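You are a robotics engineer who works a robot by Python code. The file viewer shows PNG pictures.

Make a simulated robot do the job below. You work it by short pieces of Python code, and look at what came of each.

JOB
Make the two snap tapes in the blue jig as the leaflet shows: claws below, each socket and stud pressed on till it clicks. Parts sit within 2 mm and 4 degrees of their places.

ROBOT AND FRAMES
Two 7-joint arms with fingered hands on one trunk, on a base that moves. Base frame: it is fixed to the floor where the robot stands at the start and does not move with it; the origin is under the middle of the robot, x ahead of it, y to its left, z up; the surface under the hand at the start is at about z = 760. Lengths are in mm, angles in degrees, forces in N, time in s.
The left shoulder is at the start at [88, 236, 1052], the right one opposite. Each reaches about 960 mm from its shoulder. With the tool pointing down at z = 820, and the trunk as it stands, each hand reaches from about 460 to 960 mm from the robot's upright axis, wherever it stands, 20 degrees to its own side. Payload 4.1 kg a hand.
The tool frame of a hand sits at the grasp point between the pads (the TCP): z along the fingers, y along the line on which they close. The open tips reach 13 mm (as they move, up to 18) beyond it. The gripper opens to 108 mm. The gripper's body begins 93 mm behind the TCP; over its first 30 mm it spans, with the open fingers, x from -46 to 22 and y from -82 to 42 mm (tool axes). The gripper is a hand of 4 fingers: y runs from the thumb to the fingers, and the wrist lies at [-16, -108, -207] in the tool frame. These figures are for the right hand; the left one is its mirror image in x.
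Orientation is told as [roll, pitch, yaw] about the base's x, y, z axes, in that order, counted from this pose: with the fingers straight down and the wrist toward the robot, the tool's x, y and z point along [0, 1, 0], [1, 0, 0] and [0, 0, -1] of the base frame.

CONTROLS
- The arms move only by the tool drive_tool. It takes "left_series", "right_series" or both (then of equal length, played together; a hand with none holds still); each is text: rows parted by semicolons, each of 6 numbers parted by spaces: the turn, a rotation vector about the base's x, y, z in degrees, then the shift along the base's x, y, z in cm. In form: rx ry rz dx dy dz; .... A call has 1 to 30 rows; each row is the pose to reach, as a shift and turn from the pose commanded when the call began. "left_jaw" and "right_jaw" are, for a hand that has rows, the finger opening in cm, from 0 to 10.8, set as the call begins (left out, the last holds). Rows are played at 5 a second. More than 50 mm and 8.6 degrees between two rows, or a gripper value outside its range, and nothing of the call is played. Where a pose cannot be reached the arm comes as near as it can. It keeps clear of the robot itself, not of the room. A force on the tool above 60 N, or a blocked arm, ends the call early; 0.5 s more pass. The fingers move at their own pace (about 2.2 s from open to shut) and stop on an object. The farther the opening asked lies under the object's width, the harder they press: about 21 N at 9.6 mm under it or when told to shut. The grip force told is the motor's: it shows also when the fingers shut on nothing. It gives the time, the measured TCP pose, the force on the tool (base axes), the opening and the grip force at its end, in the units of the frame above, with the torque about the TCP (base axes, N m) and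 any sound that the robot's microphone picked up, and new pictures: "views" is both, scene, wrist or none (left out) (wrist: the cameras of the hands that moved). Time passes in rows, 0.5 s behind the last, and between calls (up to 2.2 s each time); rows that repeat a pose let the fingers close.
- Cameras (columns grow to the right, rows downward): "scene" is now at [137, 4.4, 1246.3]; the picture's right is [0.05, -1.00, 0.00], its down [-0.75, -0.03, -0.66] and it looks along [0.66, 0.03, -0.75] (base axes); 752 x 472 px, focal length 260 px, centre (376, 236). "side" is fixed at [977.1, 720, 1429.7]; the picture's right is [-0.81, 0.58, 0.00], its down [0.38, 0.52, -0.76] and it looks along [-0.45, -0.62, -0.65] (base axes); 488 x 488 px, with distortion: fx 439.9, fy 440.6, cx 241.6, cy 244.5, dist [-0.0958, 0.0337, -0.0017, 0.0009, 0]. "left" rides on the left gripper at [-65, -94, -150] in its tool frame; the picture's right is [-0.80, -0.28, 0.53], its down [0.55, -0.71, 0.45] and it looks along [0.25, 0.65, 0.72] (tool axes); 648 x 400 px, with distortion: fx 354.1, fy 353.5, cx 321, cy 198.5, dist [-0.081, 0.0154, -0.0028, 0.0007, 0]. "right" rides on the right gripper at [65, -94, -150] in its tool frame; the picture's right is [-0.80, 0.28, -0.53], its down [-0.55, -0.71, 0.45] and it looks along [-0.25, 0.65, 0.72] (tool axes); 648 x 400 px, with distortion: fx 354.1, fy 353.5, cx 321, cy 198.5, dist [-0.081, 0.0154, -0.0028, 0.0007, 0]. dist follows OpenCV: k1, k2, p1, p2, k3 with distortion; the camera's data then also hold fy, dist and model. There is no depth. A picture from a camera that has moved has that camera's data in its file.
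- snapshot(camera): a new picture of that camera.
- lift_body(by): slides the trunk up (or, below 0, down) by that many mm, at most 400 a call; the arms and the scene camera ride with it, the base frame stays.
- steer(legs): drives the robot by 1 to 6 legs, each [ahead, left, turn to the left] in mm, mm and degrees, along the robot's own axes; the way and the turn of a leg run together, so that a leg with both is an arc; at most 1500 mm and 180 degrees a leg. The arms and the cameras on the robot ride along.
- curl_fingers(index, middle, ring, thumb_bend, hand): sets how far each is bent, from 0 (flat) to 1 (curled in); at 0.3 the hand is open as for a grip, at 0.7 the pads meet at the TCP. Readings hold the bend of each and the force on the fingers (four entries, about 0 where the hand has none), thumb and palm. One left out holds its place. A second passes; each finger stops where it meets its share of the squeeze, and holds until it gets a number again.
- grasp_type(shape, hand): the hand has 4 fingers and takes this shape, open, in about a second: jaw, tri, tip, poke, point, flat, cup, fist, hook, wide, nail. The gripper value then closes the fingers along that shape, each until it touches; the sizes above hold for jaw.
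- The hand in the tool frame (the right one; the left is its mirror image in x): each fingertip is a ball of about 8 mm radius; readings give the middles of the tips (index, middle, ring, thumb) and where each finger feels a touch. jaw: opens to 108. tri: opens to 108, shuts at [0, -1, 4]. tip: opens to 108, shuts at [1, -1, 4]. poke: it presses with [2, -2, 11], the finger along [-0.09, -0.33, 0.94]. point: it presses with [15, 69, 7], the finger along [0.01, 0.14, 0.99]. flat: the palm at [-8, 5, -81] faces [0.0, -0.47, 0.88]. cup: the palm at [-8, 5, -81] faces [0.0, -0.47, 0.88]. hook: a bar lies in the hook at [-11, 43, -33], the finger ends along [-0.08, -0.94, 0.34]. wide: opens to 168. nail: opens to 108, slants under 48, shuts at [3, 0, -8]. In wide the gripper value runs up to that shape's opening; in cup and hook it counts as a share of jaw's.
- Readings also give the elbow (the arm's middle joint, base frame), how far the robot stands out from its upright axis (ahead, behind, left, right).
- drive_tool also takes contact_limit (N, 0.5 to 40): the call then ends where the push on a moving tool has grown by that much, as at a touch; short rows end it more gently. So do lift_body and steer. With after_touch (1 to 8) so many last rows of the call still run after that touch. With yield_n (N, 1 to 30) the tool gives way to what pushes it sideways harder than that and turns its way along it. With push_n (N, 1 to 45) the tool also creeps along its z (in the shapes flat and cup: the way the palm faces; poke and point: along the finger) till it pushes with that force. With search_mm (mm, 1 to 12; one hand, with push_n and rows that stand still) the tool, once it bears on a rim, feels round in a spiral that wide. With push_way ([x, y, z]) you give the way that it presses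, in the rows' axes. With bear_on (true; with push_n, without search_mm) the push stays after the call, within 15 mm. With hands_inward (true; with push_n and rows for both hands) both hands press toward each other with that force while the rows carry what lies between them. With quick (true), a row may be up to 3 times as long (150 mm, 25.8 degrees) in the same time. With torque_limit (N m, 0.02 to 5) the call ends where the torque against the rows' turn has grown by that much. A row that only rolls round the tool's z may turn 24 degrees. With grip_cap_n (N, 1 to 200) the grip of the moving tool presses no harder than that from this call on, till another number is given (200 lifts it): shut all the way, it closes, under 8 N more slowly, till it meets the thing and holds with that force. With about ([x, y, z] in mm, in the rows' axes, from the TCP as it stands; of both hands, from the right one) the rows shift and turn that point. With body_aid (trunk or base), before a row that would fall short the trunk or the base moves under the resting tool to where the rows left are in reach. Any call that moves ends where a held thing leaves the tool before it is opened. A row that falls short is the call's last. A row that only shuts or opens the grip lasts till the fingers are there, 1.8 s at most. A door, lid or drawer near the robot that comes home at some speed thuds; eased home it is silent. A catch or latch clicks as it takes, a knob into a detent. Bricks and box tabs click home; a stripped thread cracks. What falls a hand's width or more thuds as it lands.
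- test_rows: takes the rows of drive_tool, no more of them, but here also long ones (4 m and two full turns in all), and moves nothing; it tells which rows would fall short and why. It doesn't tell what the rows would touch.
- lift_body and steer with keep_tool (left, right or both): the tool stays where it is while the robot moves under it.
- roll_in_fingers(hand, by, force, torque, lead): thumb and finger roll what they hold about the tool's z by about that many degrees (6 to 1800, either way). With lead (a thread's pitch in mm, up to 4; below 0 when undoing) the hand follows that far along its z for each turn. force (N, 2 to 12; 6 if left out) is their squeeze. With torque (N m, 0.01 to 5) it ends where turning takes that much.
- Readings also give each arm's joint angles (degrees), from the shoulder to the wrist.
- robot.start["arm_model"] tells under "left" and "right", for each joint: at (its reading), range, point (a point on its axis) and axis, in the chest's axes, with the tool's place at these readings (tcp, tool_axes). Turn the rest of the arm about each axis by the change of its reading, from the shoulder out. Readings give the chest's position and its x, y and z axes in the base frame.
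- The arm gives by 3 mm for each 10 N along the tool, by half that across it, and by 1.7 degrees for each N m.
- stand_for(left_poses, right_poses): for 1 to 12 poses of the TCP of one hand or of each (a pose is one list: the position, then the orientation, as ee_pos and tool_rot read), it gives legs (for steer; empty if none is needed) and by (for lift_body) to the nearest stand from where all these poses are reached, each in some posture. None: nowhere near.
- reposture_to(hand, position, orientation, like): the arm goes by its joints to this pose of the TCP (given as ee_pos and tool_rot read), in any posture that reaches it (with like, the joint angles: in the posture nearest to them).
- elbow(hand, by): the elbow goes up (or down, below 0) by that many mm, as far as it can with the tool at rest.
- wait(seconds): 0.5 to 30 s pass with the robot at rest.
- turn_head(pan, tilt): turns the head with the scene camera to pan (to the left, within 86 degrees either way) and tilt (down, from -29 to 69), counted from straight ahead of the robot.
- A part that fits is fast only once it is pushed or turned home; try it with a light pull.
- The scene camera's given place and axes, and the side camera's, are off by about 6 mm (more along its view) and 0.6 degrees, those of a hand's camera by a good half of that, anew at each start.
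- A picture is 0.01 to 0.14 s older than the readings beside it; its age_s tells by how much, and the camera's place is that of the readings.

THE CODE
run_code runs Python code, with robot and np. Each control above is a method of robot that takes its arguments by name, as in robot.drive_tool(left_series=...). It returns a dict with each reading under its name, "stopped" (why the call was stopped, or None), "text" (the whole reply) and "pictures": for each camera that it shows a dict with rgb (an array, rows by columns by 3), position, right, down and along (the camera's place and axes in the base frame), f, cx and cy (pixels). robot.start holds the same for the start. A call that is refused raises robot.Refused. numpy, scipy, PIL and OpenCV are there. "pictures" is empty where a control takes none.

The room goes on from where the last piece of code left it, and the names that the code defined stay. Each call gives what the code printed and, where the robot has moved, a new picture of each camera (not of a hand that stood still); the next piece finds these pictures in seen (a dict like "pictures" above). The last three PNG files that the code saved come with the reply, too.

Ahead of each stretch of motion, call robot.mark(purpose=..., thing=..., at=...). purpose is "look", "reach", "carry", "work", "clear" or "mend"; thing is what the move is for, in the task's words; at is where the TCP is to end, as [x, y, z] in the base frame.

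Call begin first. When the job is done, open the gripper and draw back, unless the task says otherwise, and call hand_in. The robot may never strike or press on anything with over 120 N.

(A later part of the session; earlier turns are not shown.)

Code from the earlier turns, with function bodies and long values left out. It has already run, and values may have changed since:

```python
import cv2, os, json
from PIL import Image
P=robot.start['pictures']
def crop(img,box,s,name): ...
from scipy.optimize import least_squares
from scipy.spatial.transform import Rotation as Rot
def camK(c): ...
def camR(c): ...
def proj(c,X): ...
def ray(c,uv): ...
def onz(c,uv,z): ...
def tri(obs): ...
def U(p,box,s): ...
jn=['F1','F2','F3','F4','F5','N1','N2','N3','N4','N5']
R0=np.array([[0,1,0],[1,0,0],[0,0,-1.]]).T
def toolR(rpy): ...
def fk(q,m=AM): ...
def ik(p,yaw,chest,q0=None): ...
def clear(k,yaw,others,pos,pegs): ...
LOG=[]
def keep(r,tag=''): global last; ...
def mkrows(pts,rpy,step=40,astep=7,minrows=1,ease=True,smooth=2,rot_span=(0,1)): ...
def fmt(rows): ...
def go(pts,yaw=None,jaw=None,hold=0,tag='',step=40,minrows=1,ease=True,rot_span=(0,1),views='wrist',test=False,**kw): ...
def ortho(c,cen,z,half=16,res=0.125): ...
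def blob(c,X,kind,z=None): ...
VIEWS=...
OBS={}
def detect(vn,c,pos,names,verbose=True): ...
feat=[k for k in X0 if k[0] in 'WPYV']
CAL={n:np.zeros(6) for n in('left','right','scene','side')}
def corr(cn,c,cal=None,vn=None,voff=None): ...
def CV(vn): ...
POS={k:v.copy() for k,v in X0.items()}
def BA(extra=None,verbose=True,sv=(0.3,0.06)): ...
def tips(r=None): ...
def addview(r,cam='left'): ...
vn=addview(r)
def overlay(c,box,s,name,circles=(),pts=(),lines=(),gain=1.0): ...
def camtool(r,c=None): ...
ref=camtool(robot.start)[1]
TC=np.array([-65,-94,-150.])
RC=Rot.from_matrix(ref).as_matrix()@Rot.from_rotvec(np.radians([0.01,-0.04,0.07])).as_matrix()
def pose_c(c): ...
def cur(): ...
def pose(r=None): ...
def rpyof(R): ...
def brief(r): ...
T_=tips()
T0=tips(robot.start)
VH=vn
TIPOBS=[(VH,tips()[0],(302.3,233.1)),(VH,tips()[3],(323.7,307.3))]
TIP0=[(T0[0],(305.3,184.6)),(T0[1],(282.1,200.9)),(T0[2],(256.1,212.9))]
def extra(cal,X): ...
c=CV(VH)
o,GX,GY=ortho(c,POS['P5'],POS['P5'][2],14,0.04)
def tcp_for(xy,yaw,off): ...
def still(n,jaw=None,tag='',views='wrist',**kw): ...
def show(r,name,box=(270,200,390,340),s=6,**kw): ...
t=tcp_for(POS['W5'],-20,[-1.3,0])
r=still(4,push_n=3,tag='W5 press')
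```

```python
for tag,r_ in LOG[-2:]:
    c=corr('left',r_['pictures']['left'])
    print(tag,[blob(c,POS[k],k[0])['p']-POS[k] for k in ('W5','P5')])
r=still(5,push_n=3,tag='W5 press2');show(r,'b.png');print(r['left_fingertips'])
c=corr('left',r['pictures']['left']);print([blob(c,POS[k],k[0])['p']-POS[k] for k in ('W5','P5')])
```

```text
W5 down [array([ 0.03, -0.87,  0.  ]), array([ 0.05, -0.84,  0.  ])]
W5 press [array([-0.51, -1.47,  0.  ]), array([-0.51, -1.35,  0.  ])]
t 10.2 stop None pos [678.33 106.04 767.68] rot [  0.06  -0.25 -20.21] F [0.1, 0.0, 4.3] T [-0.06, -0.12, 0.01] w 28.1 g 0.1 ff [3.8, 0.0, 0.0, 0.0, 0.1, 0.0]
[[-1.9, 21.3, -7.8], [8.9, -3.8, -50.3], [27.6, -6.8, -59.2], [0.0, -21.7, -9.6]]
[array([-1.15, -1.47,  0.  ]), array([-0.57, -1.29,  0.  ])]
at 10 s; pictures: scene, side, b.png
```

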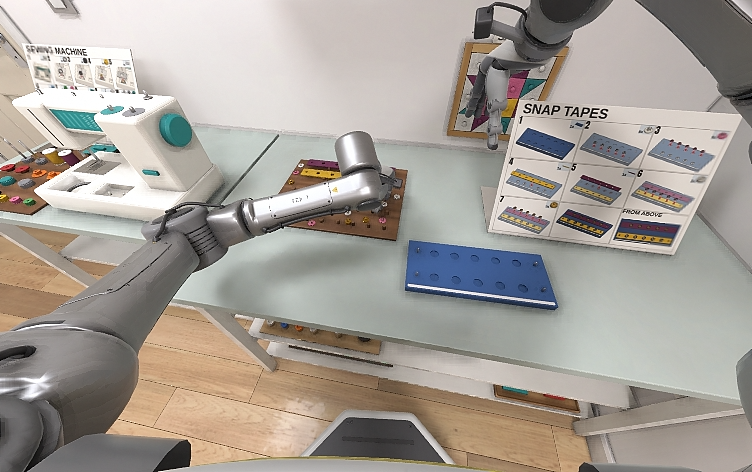

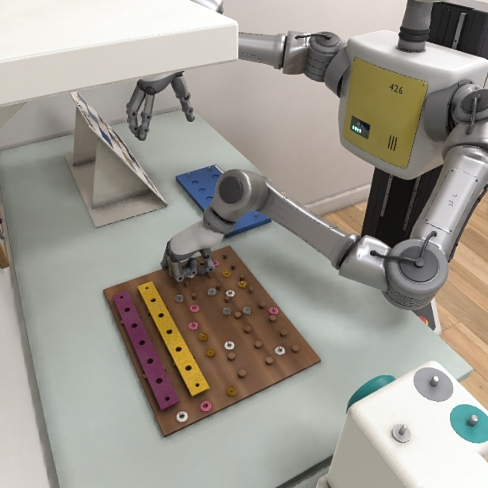

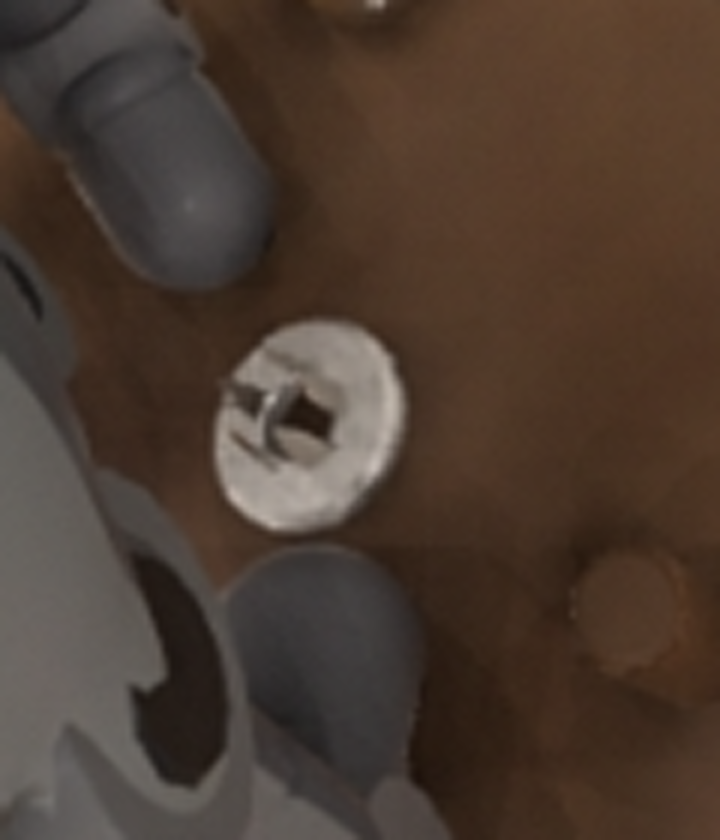

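```python
r=still(5,jaw=0,push_n=3,grip_cap_n=5,tag='W5 shut');show(r,'a.png');print(r['left_fingertips'])
p,_=pose()
robot.mark(purpose='carry',thing='white claw',at=[p[0],p[1],792])
r=go([p+[0,0,24]],None,step=8.1,ease=False,tag='W5 lift');show(r,'b.png');print(r['left_fingertips'])
```

```text
t 11.7 stop None pos [678.12 106.69 770.26] rot [ -0.01  -0.16 -20.14] F [1.6, -0.2, 2.2] T [-0.01, -0.04, 0.02] w 8.9 g 5.1 ff [6.5, 0.0, 0.0, 0.0, 4.7, 0.0]
[[-2.5, 14.6, -7.7], [8.9, -4.3, -53.9], [26.8, -7.6, -61.9], [-2.0, -11.7, -7.4]]
t 12.7 stop None pos [676.21 105.76 792.23] rot [  0.09  -0.02 -20.24] F [-0.5, 0.5, 0.1] T [0.0, 0.0, -0.02] w 6.9 g 3.1 ff [3.3, 0.0, 0.0, 0.1, 2.9, 0.0]
[[-2.9, 14.6, -7.3], [9.5, -3.9, -57.8], [26.9, -6.7, -67.3], [-1.9, -11.4, -8.5]]
at 13 s; pictures: scene, left, side, a.png, b.png
```

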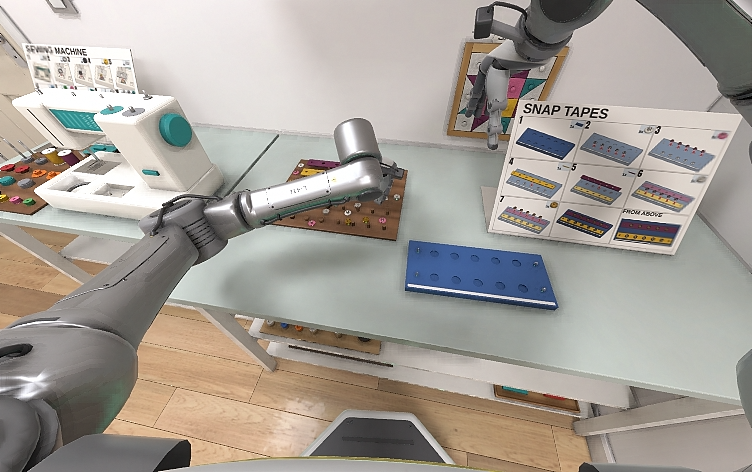

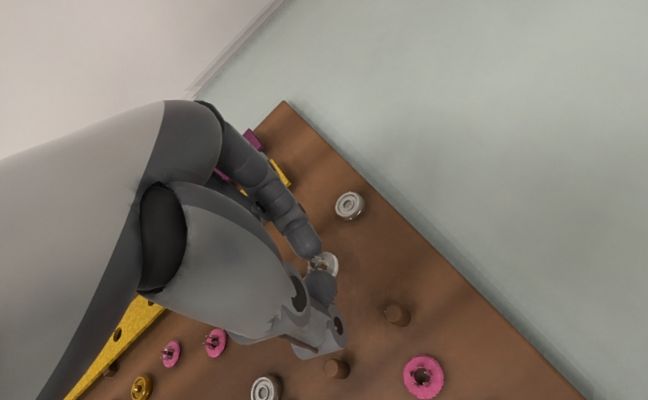

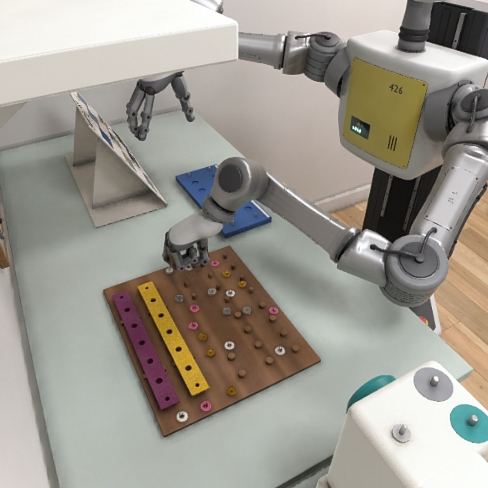

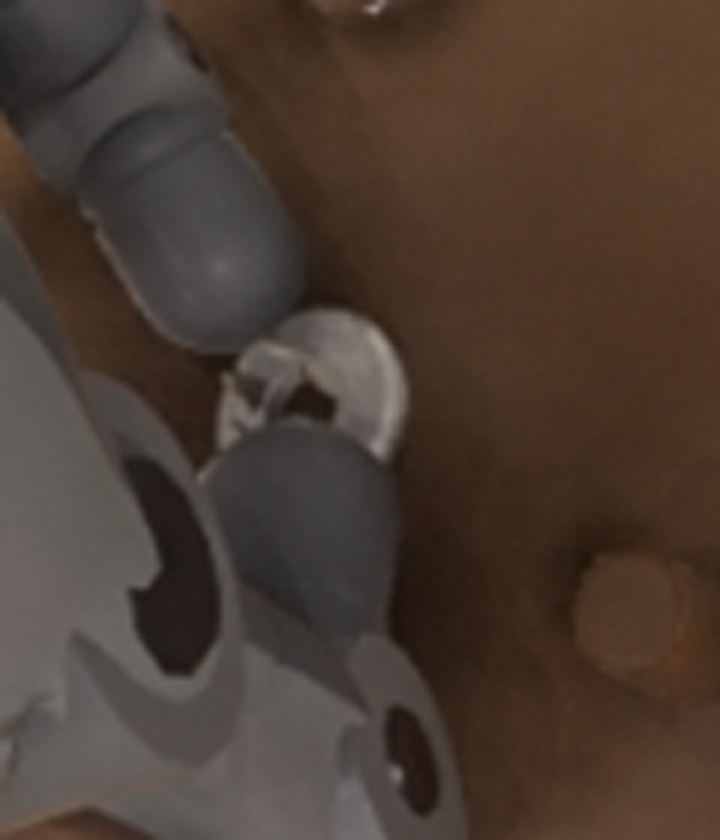

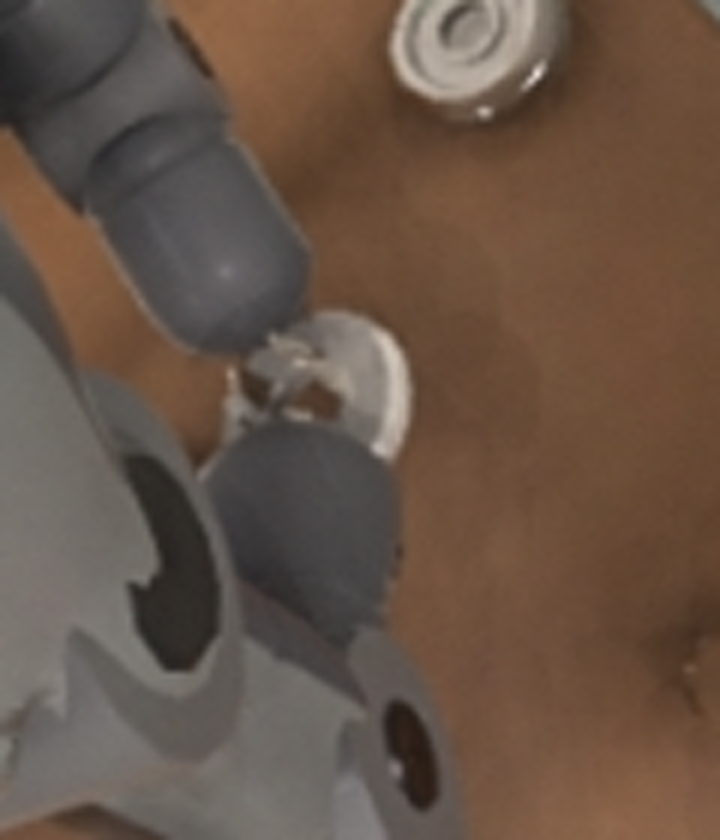

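```python
for k in jn: print(k,POS[k])
t=tcp_for(POS['N1'],-20,[-2.5,1.5])
robot.mark(purpose='carry',thing='white claw',at=[*t,783])
p,_=pose()
path=[[p[0]-25,p[1]-12,815],[t[0]+25,t[1]+12,815],[*t,800]]
print(go(path,-20,test=True)['text'])
r=go(path,-20,step=45,tag='N1 hover');c=corr('left',r['pictures']['left'])
overlay(c,(180,120,520,400),4,'a.png',circles=[(POS[k],9.5,(255,0,0)) for k in jn]);show(r,'b.png',box=(290,230,370,310),s=10,gain=1.3);print(r['left_fingertips'])
```

```text
F1 [504.55 -14.01 779.6 ]
F2 [500.04 -58.76 779.6 ]
F3 [ 495.35 -103.79  779.6 ]
F4 [ 490.22 -147.9   779.6 ]
F5 [ 485.75 -192.06  779.59]
N1 [441.27  -7.85 779.58]
N2 [436.7  -52.37 779.6 ]
N3 [431.71 -96.92 779.59]
N4 [ 427.15 -141.15  779.6 ]
N5 [ 422.69 -185.7   779.57]
every row is in reach
left fingertips at the last pose, as now bent (base frame): [[454.0, -11.0, 807.0], [440.0, 6.0, 858.0], [443.0, 24.0, 867.0], [430.0, -2.0, 808.0]]
t 14.8 stop None pos [442.77  -6.09 800.25] rot [ -0.14  -0.19 -19.54] F [-1.1, -0.6, 0.6] T [0.0, 0.0, 0.03] w 6.5 g 3.2 ff [5.0, 0.0, 0.1, 0.0, 4.8, 0.1]
[[-2.9, 14.6, -7.3], [9.5, -3.0, -60.9], [26.7, -5.4, -69.1], [-2.5, -12.5, -7.7]]
at 15 s; pictures: scene, left, side, a.png, b.png
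```

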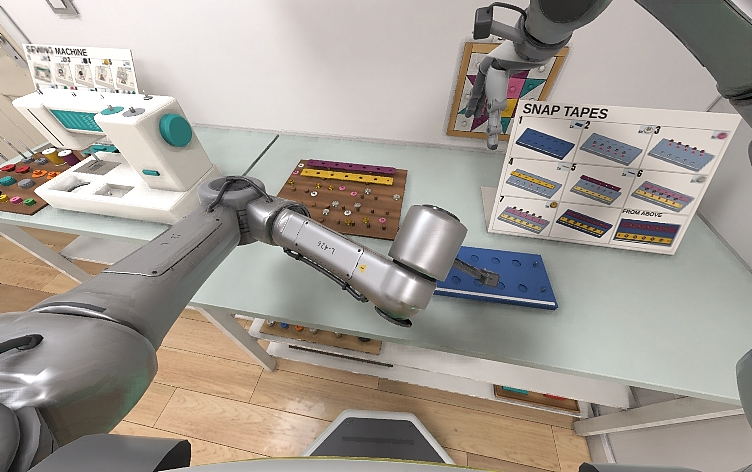

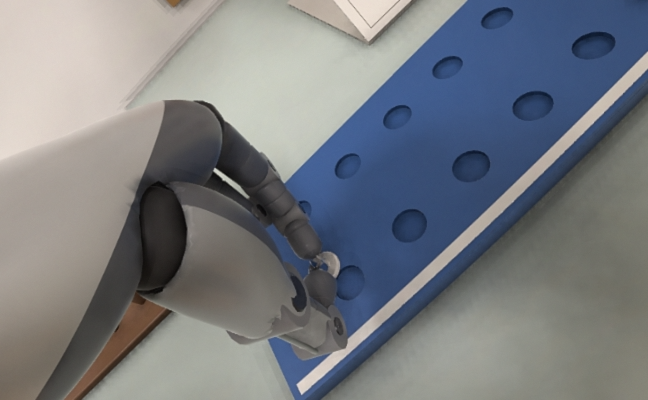

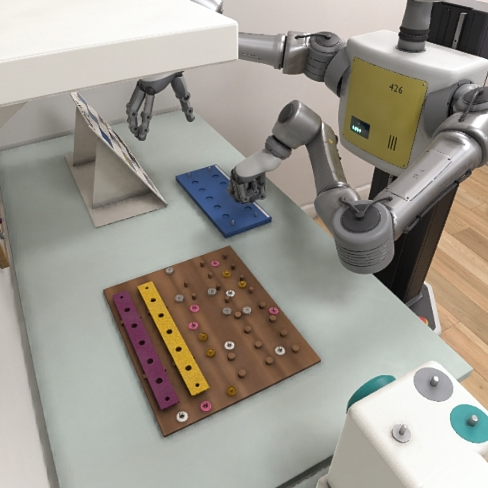

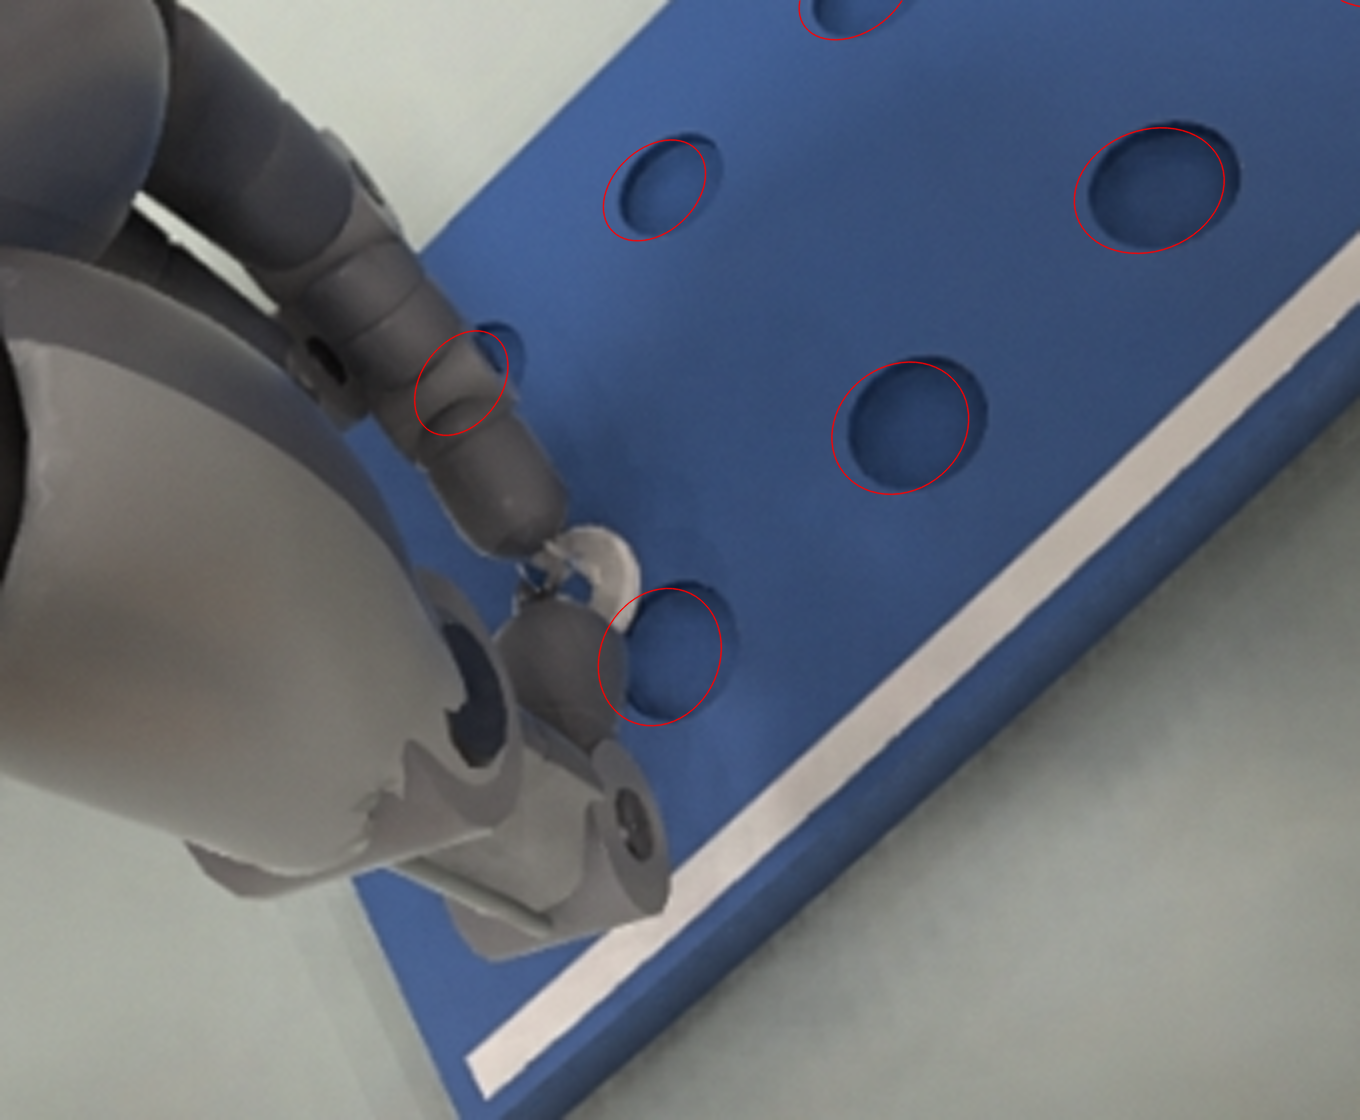

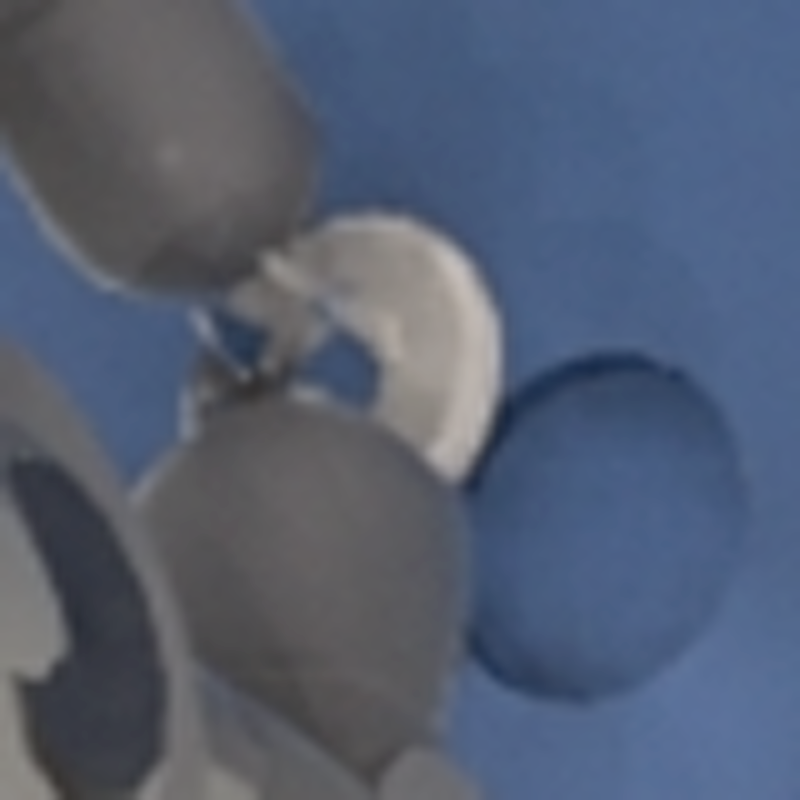

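```python
from scipy.ndimage import map_coordinates, gaussian_filter
def samp(img,uv): return map_coordinates(img,[uv[...,1].ravel(),uv[...,0].ravel()],order=1,mode='nearest').reshape(uv.shape[:-1])
def rimfit(c,X,r0=10,span=3.5,n=72):
    g=np.log(c['rgb'][...,2].astype(float)+c['rgb'][...,1]+10)
    rgb=c['rgb'].astype(float);blue=((rgb[...,2]-rgb[...,0])/(rgb[...,2]+10)>0.3).astype(np.uint8)
    blue=cv2.erode(blue,np.ones((3,3),np.uint8)).astype(float)
    X=np.array(X,float)
    for it in range(3):
        a=np.linspace(0,2*np.pi,n,endpoint=False);rs=np.arange(r0-span,r0+span,0.1)
        Q=X+rs[None,:,None]*np.stack([np.cos(a),np.sin(a),0*a],1)[:,None,:]
        uv=proj(c,Q.reshape(-1,3)).reshape(n,len(rs),2)
        if uv[...,0].max()>645 or uv[...,1].min()<2 or uv[...,1].max()>397 or uv[...,0].min()<2: return None
        v=gaussian_filter(samp(g,uv),(0.7,2));d=np.gradient(v,axis=1)
        ok=samp(blue,uv).min(1)>.5
        if ok.sum()<n*0.55:return None
        j=d.argmax(1);w=d.max(1)
        pts=Q[np.arange(n),j][ok];w=np.clip(w[ok]/np.median(w[ok]),0,1.2)
        s=least_squares(lambda x:w*(np.linalg.norm(pts[:,:2]-x[:2],axis=1)-x[2]),np.r_[X[:2],r0],loss='cauchy',f_scale=.2)
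        X[:2]=s.x[:2];r0=s.x[2];span=max(1.2,span/2)
    return dict(p=X,r=r0,n=int(ok.sum()),rms=np.median(abs(s.fun)),uv=proj(c,X)[0])
vn=addview(r);c=CV(vn);fit={}
for k in jn:
    b=rimfit(c,POS[k]+[0,-2.3,0])
    if b: fit[k]=b;print(k,b['p']-POS[k],round(b['r'],2),b['n'],round(b['rms'],2))
for a_,b_ in (('N2','N5'),('F2','F5'),('N3','F3'),('N1','N4')):
    if a_ in fit and b_ in fit: print(a_,b_,np.linalg.norm(fit[a_]['p']-fit[b_]['p']))
overlay(c,(300,0,648,320),4,'a.png',circles=[(b['p'],b['r'],(255,0,0)) for b in fit.values()],gain=1.3)
def disc_lines(r_,ct,tilt,rad=9,th=2.5,hole=3.5):
    p,R=pose(r_);Q=R@Rot.from_rotvec(np.radians([tilt[0],tilt[1],0])).as_matrix();C=p+R@np.array(ct)
    a=np.linspace(0,2*np.pi,60);ring=lambda rad,z:C+(np.c_[rad*np.cos(a),rad*np.sin(a),np.full(60,z)])@Q.T
    return [(ring(rad,-th/2),(255,0,0)),(ring(rad,th/2),(0,255,0)),(ring(hole,-th/2),(255,255,0))]
ims=[]
for tag,r_ in LOG[-4:]:
    ims.append(show(r_,None,box=(295,240,350,295),s=10,gain=1.3))
Image.fromarray(np.vstack([np.hstack(ims[:2]),np.hstack(ims[2:])])).save('b.png')
```

```text
F2 [-2.31 -2.3   0.  ] 9.56 72 0.04
F3 [-2.24 -1.42  0.  ] 9.58 72 0.03
F4 [-1.85 -1.59  0.  ] 9.51 72 0.04
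N1 [-1.38 -2.24  0.  ] 9.61 49 0.07
N2 [-1.55 -1.94  0.  ] 9.57 72 0.02
N3 [-1.29 -1.54  0.  ] 9.52 72 0.01
N4 [-1.51 -1.57  0.  ] 9.54 72 0.01
N5 [-1.78 -1.36  0.  ] 9.55 72 0.01
N2 N5 133.52339358107625
N3 F3 63.04484750015631
N1 N4 133.3850122676332
at 15 s; pictures: a.png, b.png
```

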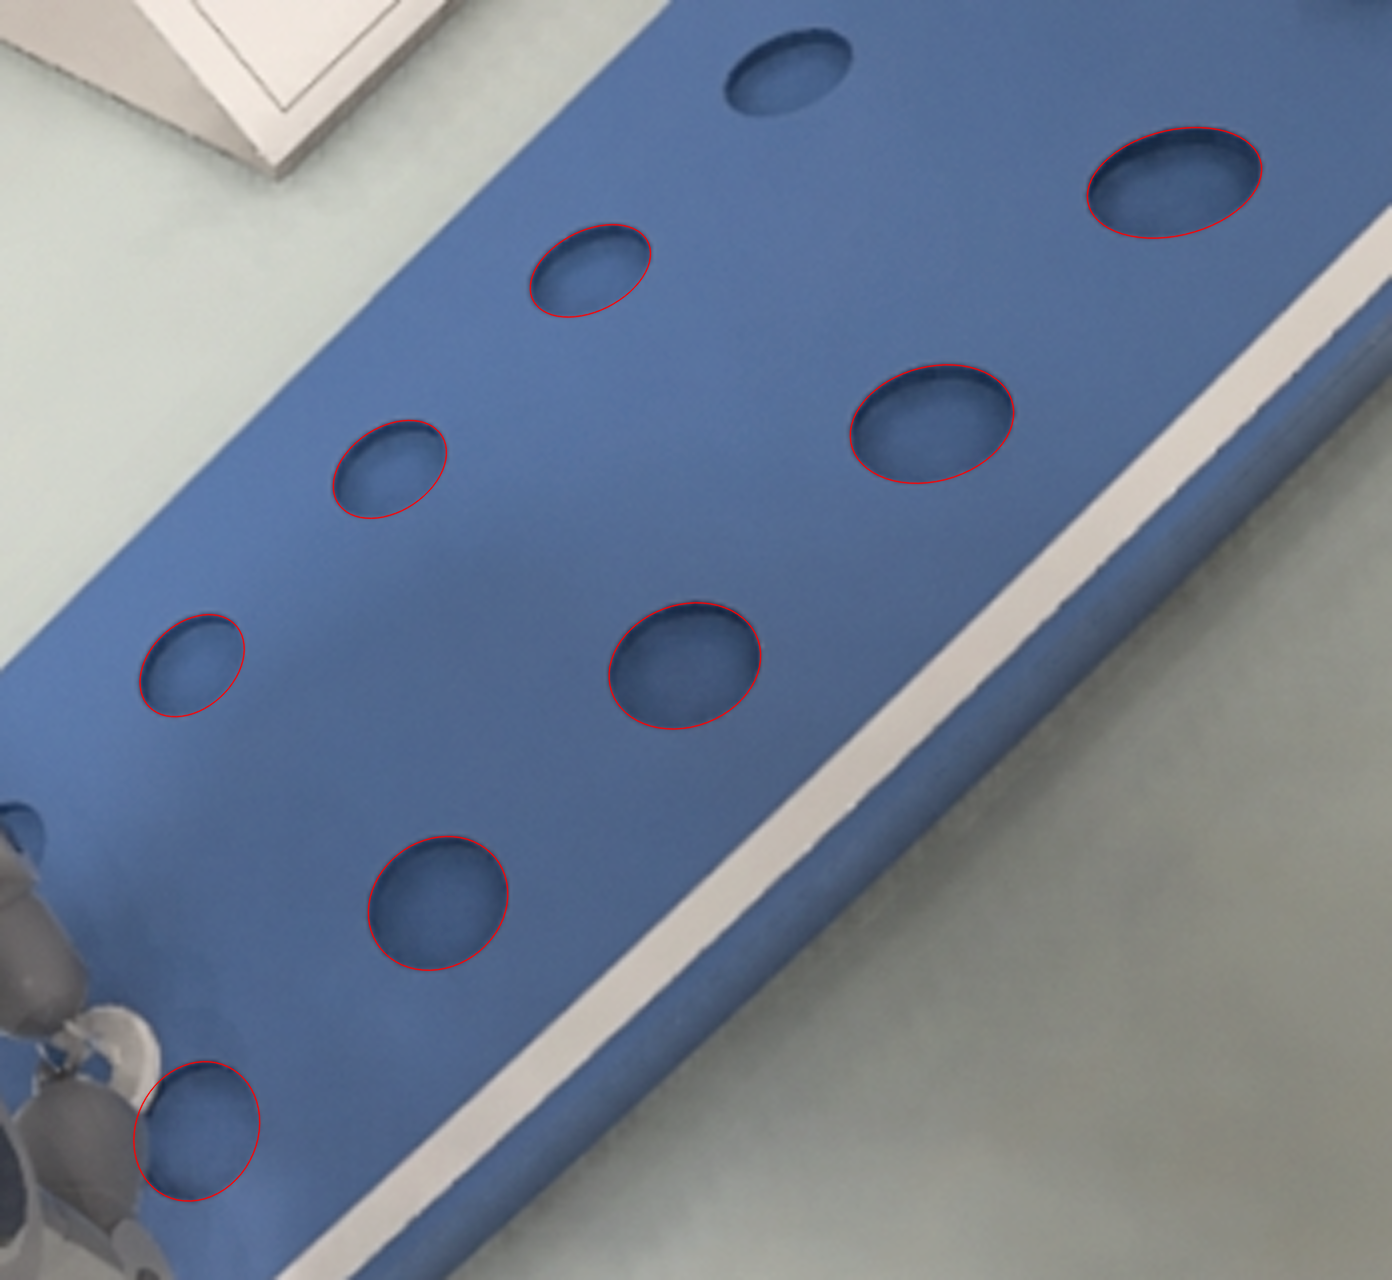

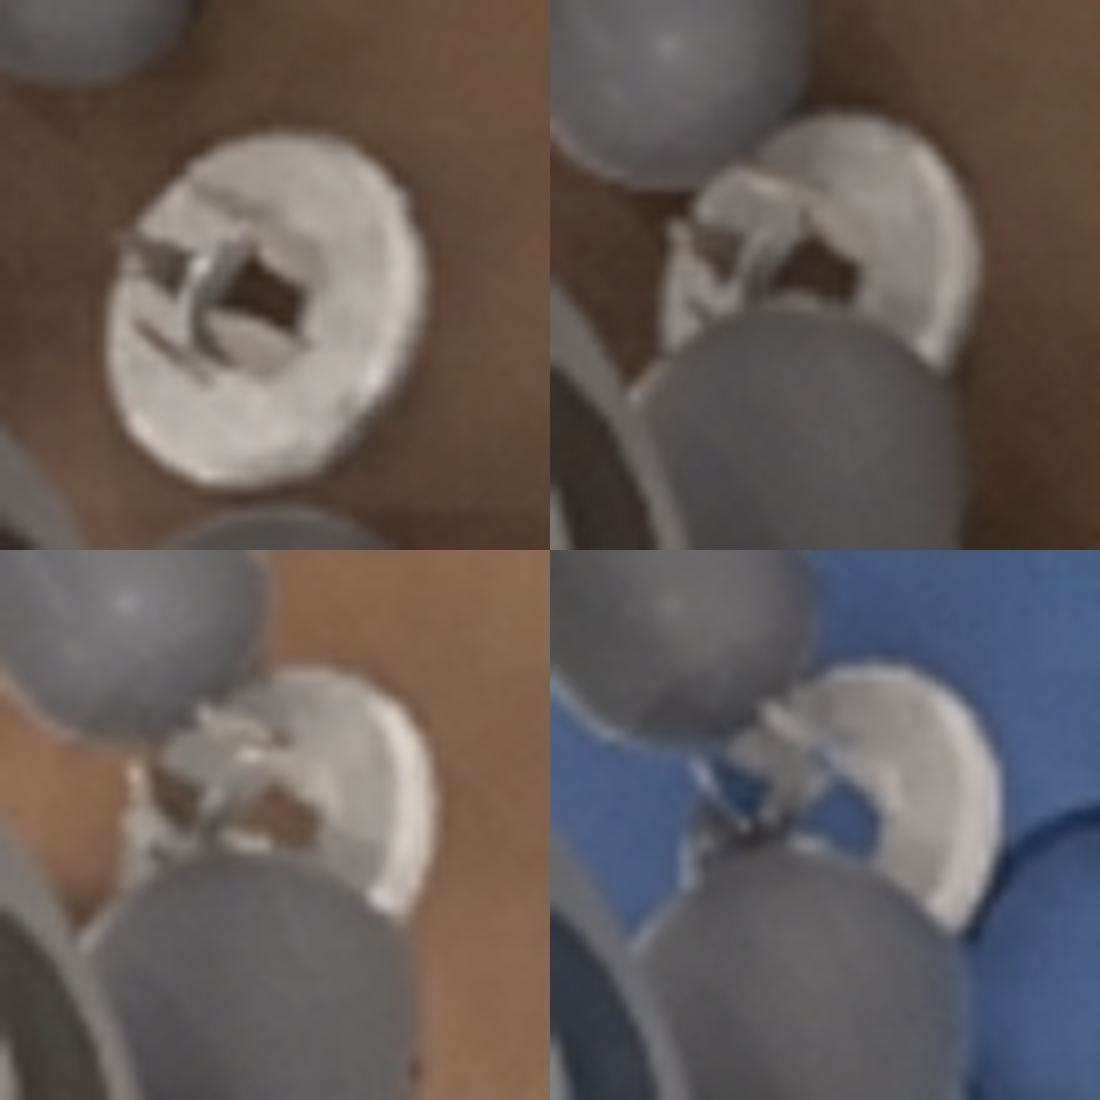

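```python
from scipy.spatial import ConvexHull
def sil(c,C,rad,th,bev=0.5,Q=np.eye(3),n=64):
    a=np.linspace(0,2*np.pi,180,endpoint=False)
    rings=[(rad-bev,-th/2),(rad,-th/2+bev),(rad,th/2-bev),(rad-bev,th/2)]
    uv=proj(c,np.vstack([C+np.c_[r_*np.cos(a),r_*np.sin(a),np.full(180,z)]@Q.T for r_,z in rings]))
    ang=np.linspace(0,2*np.pi,n,endpoint=False);N=np.c_[np.cos(ang),np.sin(ang)]
    d=uv@N.T;j=d.argmax(0)
    return uv[j],N,d.max(0),np.degrees(ang)
def silfit(c,C,rad=9,th=3,chan=2,arcs=((0,360),),free=(0,1),span=3.0,sign=1,bev=.5,iters=4,Q=np.eye(3)):
    rgb=c['rgb'].astype(float);img=rgb[...,chan] if np.isscalar(chan) else rgb@np.array(chan)
    x=np.r_[C,rad,th].astype(float);free=list(free)
    for it in range(iters):
        pt,N,h,ang=sil(c,x[:3],x[3],x[4],bev,Q)
        m=np.zeros(len(ang),bool)
        for a0,a1 in arcs: m|=((ang-a0)%360)<=(a1-a0)
        ss=np.arange(-span,span+.01,.1)
        v=gaussian_filter(samp(img,pt[:,None,:]+ss[None,:,None]*N[:,None,:]),(0,4),mode='nearest');d=-sign*np.gradient(v,axis=1)
        e=ss[d.argmax(1)];w=d.max(1);w=np.clip(w/np.median(w[m]),0.0,1.2)
        tgt=h+e
        def f(y):
            z=x.copy();z[free]=y
            return (w*(sil(c,z[:3],z[3],z[4],bev,Q)[2]-tgt))[m]
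        s=least_squares(f,x[free],loss='cauchy',f_scale=.3,diff_step=None);x[free]=s.x;span=max(1.5,span*.7)
    return x,np.median(abs(s.fun))
for vn_,ks in ((VH,['W5','P5']),('l2',['W5','W4','P5','P3'])):
    for k in ks: print(vn_,k,silfit(CV(vn_),POS[k],free=(0,1,3,4)))
for tag,r_ in LOG[5:8]:
    c_=corr('left',r_['pictures']['left'])
    print(tag,silfit(c_,POS['W5']+[-.5,-1,0],free=(0,1,3,4)),silfit(c_,POS['P5']+[-.5,-1,0],free=(0,1,3,4)))
# jig model
def jigpts(J):
    a=np.radians(J[3]);ex=np.array([np.cos(a),np.sin(a),0]);ey=np.array([-np.sin(a),np.cos(a),0]);o=np.array(J[:3]);d={}
    for nm,sx in (('N',-J[4]/2),('F',J[4]/2)):
        for i,y in enumerate([128,90,45,0,-45,-90,-128]): d[nm+str(i)]=o+sx*ex+y*ey
    return d
s=least_squares(lambda J:np.concatenate([proj(c,jigpts(J)[k])[0]-b['uv'] for k,b in fit.items()]),[462,-102,778,-5.8,64]);print(s.x,s.fun)
JIG=s.x.copy();JP=jigpts(JIG);print(JP)
```

```text
l18 W5 (array([677.64, 105.41, 771.75,   8.86,   1.49]), np.float64(0.11222490554515335))
l18 P5 (array([614.91, 107.14, 771.76,   8.52,   2.84]), np.float64(0.2479475894615575))
l2 W5 (array([677.54, 105.48, 771.75,   8.84,   1.59]), np.float64(0.10584704565051946))
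l2 W4 (array([639.02, 200.61, 771.77,   8.73,   2.04]), np.float64(0.11411277321908293))
l2 P5 (array([614.84, 107.22, 771.76,   8.72,   1.  ]), np.float64(0.1964200399859504))
l2 P3 (array([719.31, 192.24, 771.76,   8.73,   1.74]), np.float64(0.1251662771364067))
W5 down (array([677.68, 104.58, 771.75,   8.96,   1.24]), np.float64(0.17359812307377614)) (array([615.03, 106.25, 771.76,   8.69,   1.  ]), np.float64(0.267414526941422))
W5 press (array([677.19, 103.94, 771.75,   9.  ,   1.  ]), np.float64(0.11392942366468377)) (array([614.44, 105.85, 771.76,   8.6 ,   2.18]), np.float64(0.22249846114321634))
W5 press2 (array([676.48, 104.01, 771.75,   8.85,   1.57]), np.float64(0.16218664309504915)) (array([614.45, 105.76, 771.76,   8.66,   1.  ]), np.float64(0.22504833803702604))
[ 463.18 -102.63  777.67   -6.13   63.77] [-0.13 -0.02  0.08 -0.03  0.04  0.03 -0.05  0.02  0.    0.02  0.11 -0.07  0.02 -0.05 -0.08  0.09]
{'N0': array([445.13,  28.04, 777.67]), 'N1': array([441.08,  -9.74, 777.67]), 'N2': array([436.28, -54.48, 777.67]), 'N3': array([431.47, -99.23, 777.67]), 'N4': array([ 426.67, -143.97,  777.67]), 'N5': array([ 421.87, -188.71,  777.67]), 'N6': array([ 417.81, -226.5 ,  777.67]), 'F0': array([508.54,  21.23, 777.67]), 'F1': array([504.49, -16.55, 777.67]), 'F2': array([499.68, -61.29, 777.67]), 'F3': array([ 494.88, -106.03,  777.67]), 'F4': array([ 490.08, -150.78,  777.67]), 'F5': array([ 485.27, -195.52,  777.67]), 'F6': array([ 481.22, -233.3 ,  777.67])}
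at 15 s; pictures: none, as the robot has not moved
```

```python
for k,b in fit.items(): OBS[(vn,k)]=b['uv']
VJ=vn
for tag,r_ in LOG[5:7]:
    v_=addview(r_)
    for k in ('W5','P5','P3','P2'):
        b=blob(CV(v_),POS[k]+[-.3,-1,0],k[0])
        if b and k in('W5','P5'): OBS[(v_,k)]=proj(CV(v_),silfit(CV(v_),b['p'],free=(0,1,3,4))[0][:3])[0]
extra0=extra
def extra(cal,X):
    e=[(np.linalg.norm(X[a+'1']-X[a+'5'])-180)/.1 for a in 'YVN']+[(X['W5'][2]-769.2)/.4]
    return np.r_[extra0(cal,X),e]
BA(extra,sv=(0.6,0.07));print(extra(CAL,POS))
for k in feat+jn:print(k,POS[k],end='; ')
```

```text
left [1.1, -1.99, 9.87, 0.24, -0.25, -0.23]
right [1.56, 3.72, -6.64, 0.33, 0.02, 0.07]
scene [2.35, -0.63, -2.55, -0.4, 0.02, -0.11]
side [-1.47, 4.42, 0.28, 0.08, 0.23, -0.22]
st0 [0.53, -0.73, 0.04]
d0 31 rms 0.08 max 0.23 [0.04, 0.02, -0.05, 0.0, 0.0, -0.0]
l0 22 rms 0.08 max 0.19 [0.13, -0.2, -0.08, -0.01, -0.01, 0.01]
l1 19 rms 0.06 max 0.15 [-0.31, 0.46, -0.12, 0.05, 0.01, -0.03]
l18 3 rms 0.07 max 0.11 [-0.14, -0.66, 0.03, -0.02, -0.02, 0.0]
l19 8 rms 0.03 max 0.08 [0.11, 0.29, 0.06, 0.01, 0.02, 0.0]
l2 11 rms 0.09 max 0.15 [0.22, -0.43, 0.01, -0.01, -0.0, 0.03]
l20 2 rms 0.09 max 0.12 [-0.18, 0.12, -0.07, 0.0, -0.01, -0.01]
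l21 2 rms 0.14 max 0.23 [0.36, 0.52, -0.14, 0.01, 0.02, 0.0]
r0 7 rms 0.07 max 0.12 [-0.04, 0.13, 0.08, -0.02, 0.01, 0.01]
r1 15 rms 0.06 max 0.13 [-0.21, -0.24, 0.05, 0.03, -0.01, -0.0]
s0 25 rms 0.08 max 0.19 [-0.07, 0.04, 0.02, 0.01, 0.01, -0.01]
s1 14 rms 0.1 max 0.21 [0.05, -0.07, 0.02, -0.01, -0.01, 0.0]
[ 0.2  -0.88 -0.83  1.09  1.04 -0.61 -0.04 -0.98  0.7   0.3  -0.06  0.06 -0.01  0.23]
W1 [856.86 378.69 769.3 ]; W2 [715.59 306.96 769.3 ]; W3 [648.37 370.19 769.34]; W4 [640.25 200.67 769.31]; W5 [679.25 105.09 769.29]; P1 [816.   385.15 769.31]; P2 [745.87 229.13 769.31]; P3 [720.81 192.23 769.31]; P4 [597.82 289.17 769.33]; P5 [616.19 106.87 769.3 ]; Y0 [808.87 348.32 777.8 ]; Y1 [804.01 310.71 777.8 ]; Y2 [798.08 266.2  777.78]; Y3 [792.2  221.48 777.78]; Y4 [786.48 176.98 777.79]; Y5 [780.57 132.24 777.79]; Y6 [775.78  94.68 777.8 ]; V0 [862.63 341.69 777.82]; V1 [857.67 304.07 777.86]; V2 [851.88 259.54 777.81]; V3 [846.05 214.93 777.83]; V4 [840.18 170.31 777.85]; V5 [834.34 125.58 777.85]; V6 [829.47  87.93 777.82]; F1 [505.55 -15.3  776.67]; F2 [500.72 -60.66 776.64]; F3 [ 496.12 -105.38  776.65]; F4 [ 491.3  -150.11  776.67]; F5 [ 486.73 -194.4   776.65]; N1 [442.11  -9.21 776.64]; N2 [437.39 -53.89 776.66]; N3 [432.64 -98.54 776.66]; N4 [ 427.87 -143.3   776.66]; N5 [ 423.15 -188.2   776.63];
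at 15 s; pictures: none, as the robot has not moved
```

```python
c=CV(VJ)
s=least_squares(lambda J:np.concatenate([proj(c,jigpts(J)[k])[0]-b['uv'] for k,b in fit.items()]),JIG);JIG=s.x.copy();JP=jigpts(JIG);print(JIG)
def shiftcam(c,v):
    R=camR(c)@Rot.from_rotvec(np.radians(v[3:])).as_matrix().T
    d=dict(c);d.update(position=c['position']+v[:3],right=R[0],down=R[1],along=R[2]);return d
def pnp(c,obs,sp=0.8,sr=0.1,spx=0.15):
    X=np.array([o[0] for o in obs]);uv=np.array([o[1] for o in obs])
    s=least_squares(lambda v:np.r_[((proj(shiftcam(c,v),X)-uv)/spx).ravel(),v[:3]/sp,v[3:]/sr],np.zeros(6),loss='soft_l1',f_scale=2)
    return shiftcam(c,s.x),s.x,np.abs(s.fun[:-6]).max()*spx
def toolof(c):
    # tool pose from a corrected camera
    e=CAL['left'];R=Rot.from_rotvec(np.radians(e[3:])).as_matrix().T@camR(c)
    pos=c['position']-e[:3]@R;Rt=R.T@RC
    return pos-Rt@TC,Rt
EMPTY=set(jn)
def jigcam(r,verbose=True):
    c=corr('left',r['pictures']['left']);obs=[]
    for k in EMPTY:
        b=rimfit(c,JP[k],r0=9.65,span=2.5)
        if b and abs(b['r']-9.65)<.3 and b['n']>45: obs.append((JP[k],b['uv']))
    if not obs: print('no jig marks');return c
    c2,v,e=pnp(c,obs)
    if verbose: print('jig marks',len(obs),'corr',v,'maxerr',round(e,2))
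    return c2
def held(c,zt=-0.7,chan=0,arcs=((-105,15),),rad=9,th=2.2,guess=(-2.5,1.2),free=(0,1),bev=.5):
    p,R=toolof(c);C=p+R@np.r_[guess,zt]
    x,e=silfit(c,C,rad,th,chan,arcs,free=free,span=5,iters=5,bev=bev)
    return x,(x[:3]-p)@R,e
def sil_line(c,x):
    pt=sil(c,x[:3],x[3],x[4])[0];return onz(c,np.vstack([pt,pt[:1]]),x[2])
c=jigcam(r);x,ct,e=held(c);print(x,ct,e,held(c,free=(0,1,3)))
overlay(c,(290,230,370,310),10,'a.png',circles=[(JP['N1'],9.65,(255,0,0))],lines=[(sil_line(c,x),(0,255,0))],gain=1.3)
print(toolof(c)[0],pose()[0],JP['N1']-x[:3])
```

```text
[ 464.37 -102.02  776.6    -6.07   63.77]
jig marks 9 corr [ 0.09 -0.05  0.25  0.11  0.01  0.04] maxerr 0.15
[442.98  -8.71 801.25   9.     2.2 ] [-2.7   1.14 -0.7 ] 0.13129358980714081 (array([442.91,  -9.14, 801.25,   8.62,   2.2 ]), array([-3.13,  1.22, -0.7 ]), np.float64(0.08762481435321758))
[442.81  -5.79 800.55] [442.77  -6.09 800.25] [ -0.8   -0.44 -24.65]
at 15 s; pictures: a.png
```

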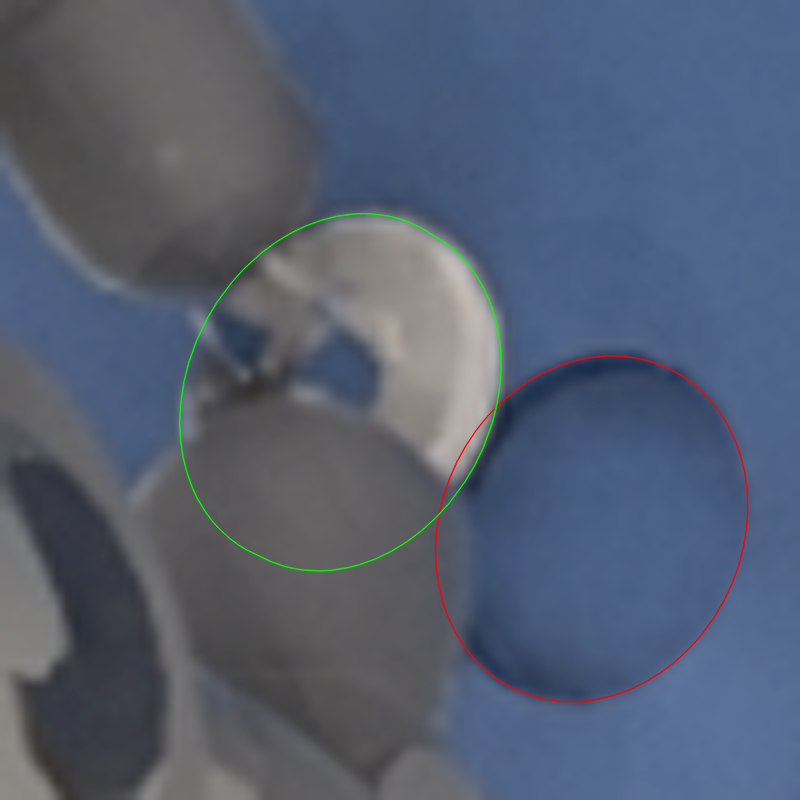

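```python
def rel(d,step=10,minrows=1,ease=True,**kw):
    p,_=pose();return go([p+np.array(d,float)],None,step=step,minrows=minrows,ease=ease,**kw)
d=JP['N1']-x[:3]+[0,0,3.1]
r=rel(d,tag='N1 low')
EMPTY.discard('N1')
c=jigcam(r);x,ct,e=held(c,guess=ct[:2]);print(x,ct,e,toolof(c)[0],JP['N1']-x[:3],r['left_fingertips'])
overlay(c,(290,230,370,310),10,'a.png',circles=[(JP['N1'],9.65,(255,0,0))],lines=[(sil_line(c,x),(0,255,0))],gain=1.3)
overlay(c,(290,230,370,310),10,'b.png',gain=1.3)
```

```text
t 15.9 stop None pos [440.41  -6.09 778.32] rot [ -0.    -0.13 -19.64] F [-0.3, 1.1, 0.7] T [0.02, -0.05, -0.01] w 7.3 g 3.0 ff [3.7, 0.0, 0.0, 0.0, 3.7, 0.0]
jig marks 6 corr [ 0.99 -0.03  0.88 -0.05  0.08  0.02] maxerr 0.2
[441.24  -9.24 779.74   9.     2.2 ] [-2.83  1.06 -0.7 ] 0.2655438863270433 [441.2   -6.22 779.03] [ 0.94  0.09 -3.14] [[-2.9, 13.5, -6.7], [9.2, -3.8, -58.5], [26.6, -5.8, -66.3], [-2.5, -12.5, -7.7]]
at 16 s; pictures: scene, left, side, a.png, b.png
```

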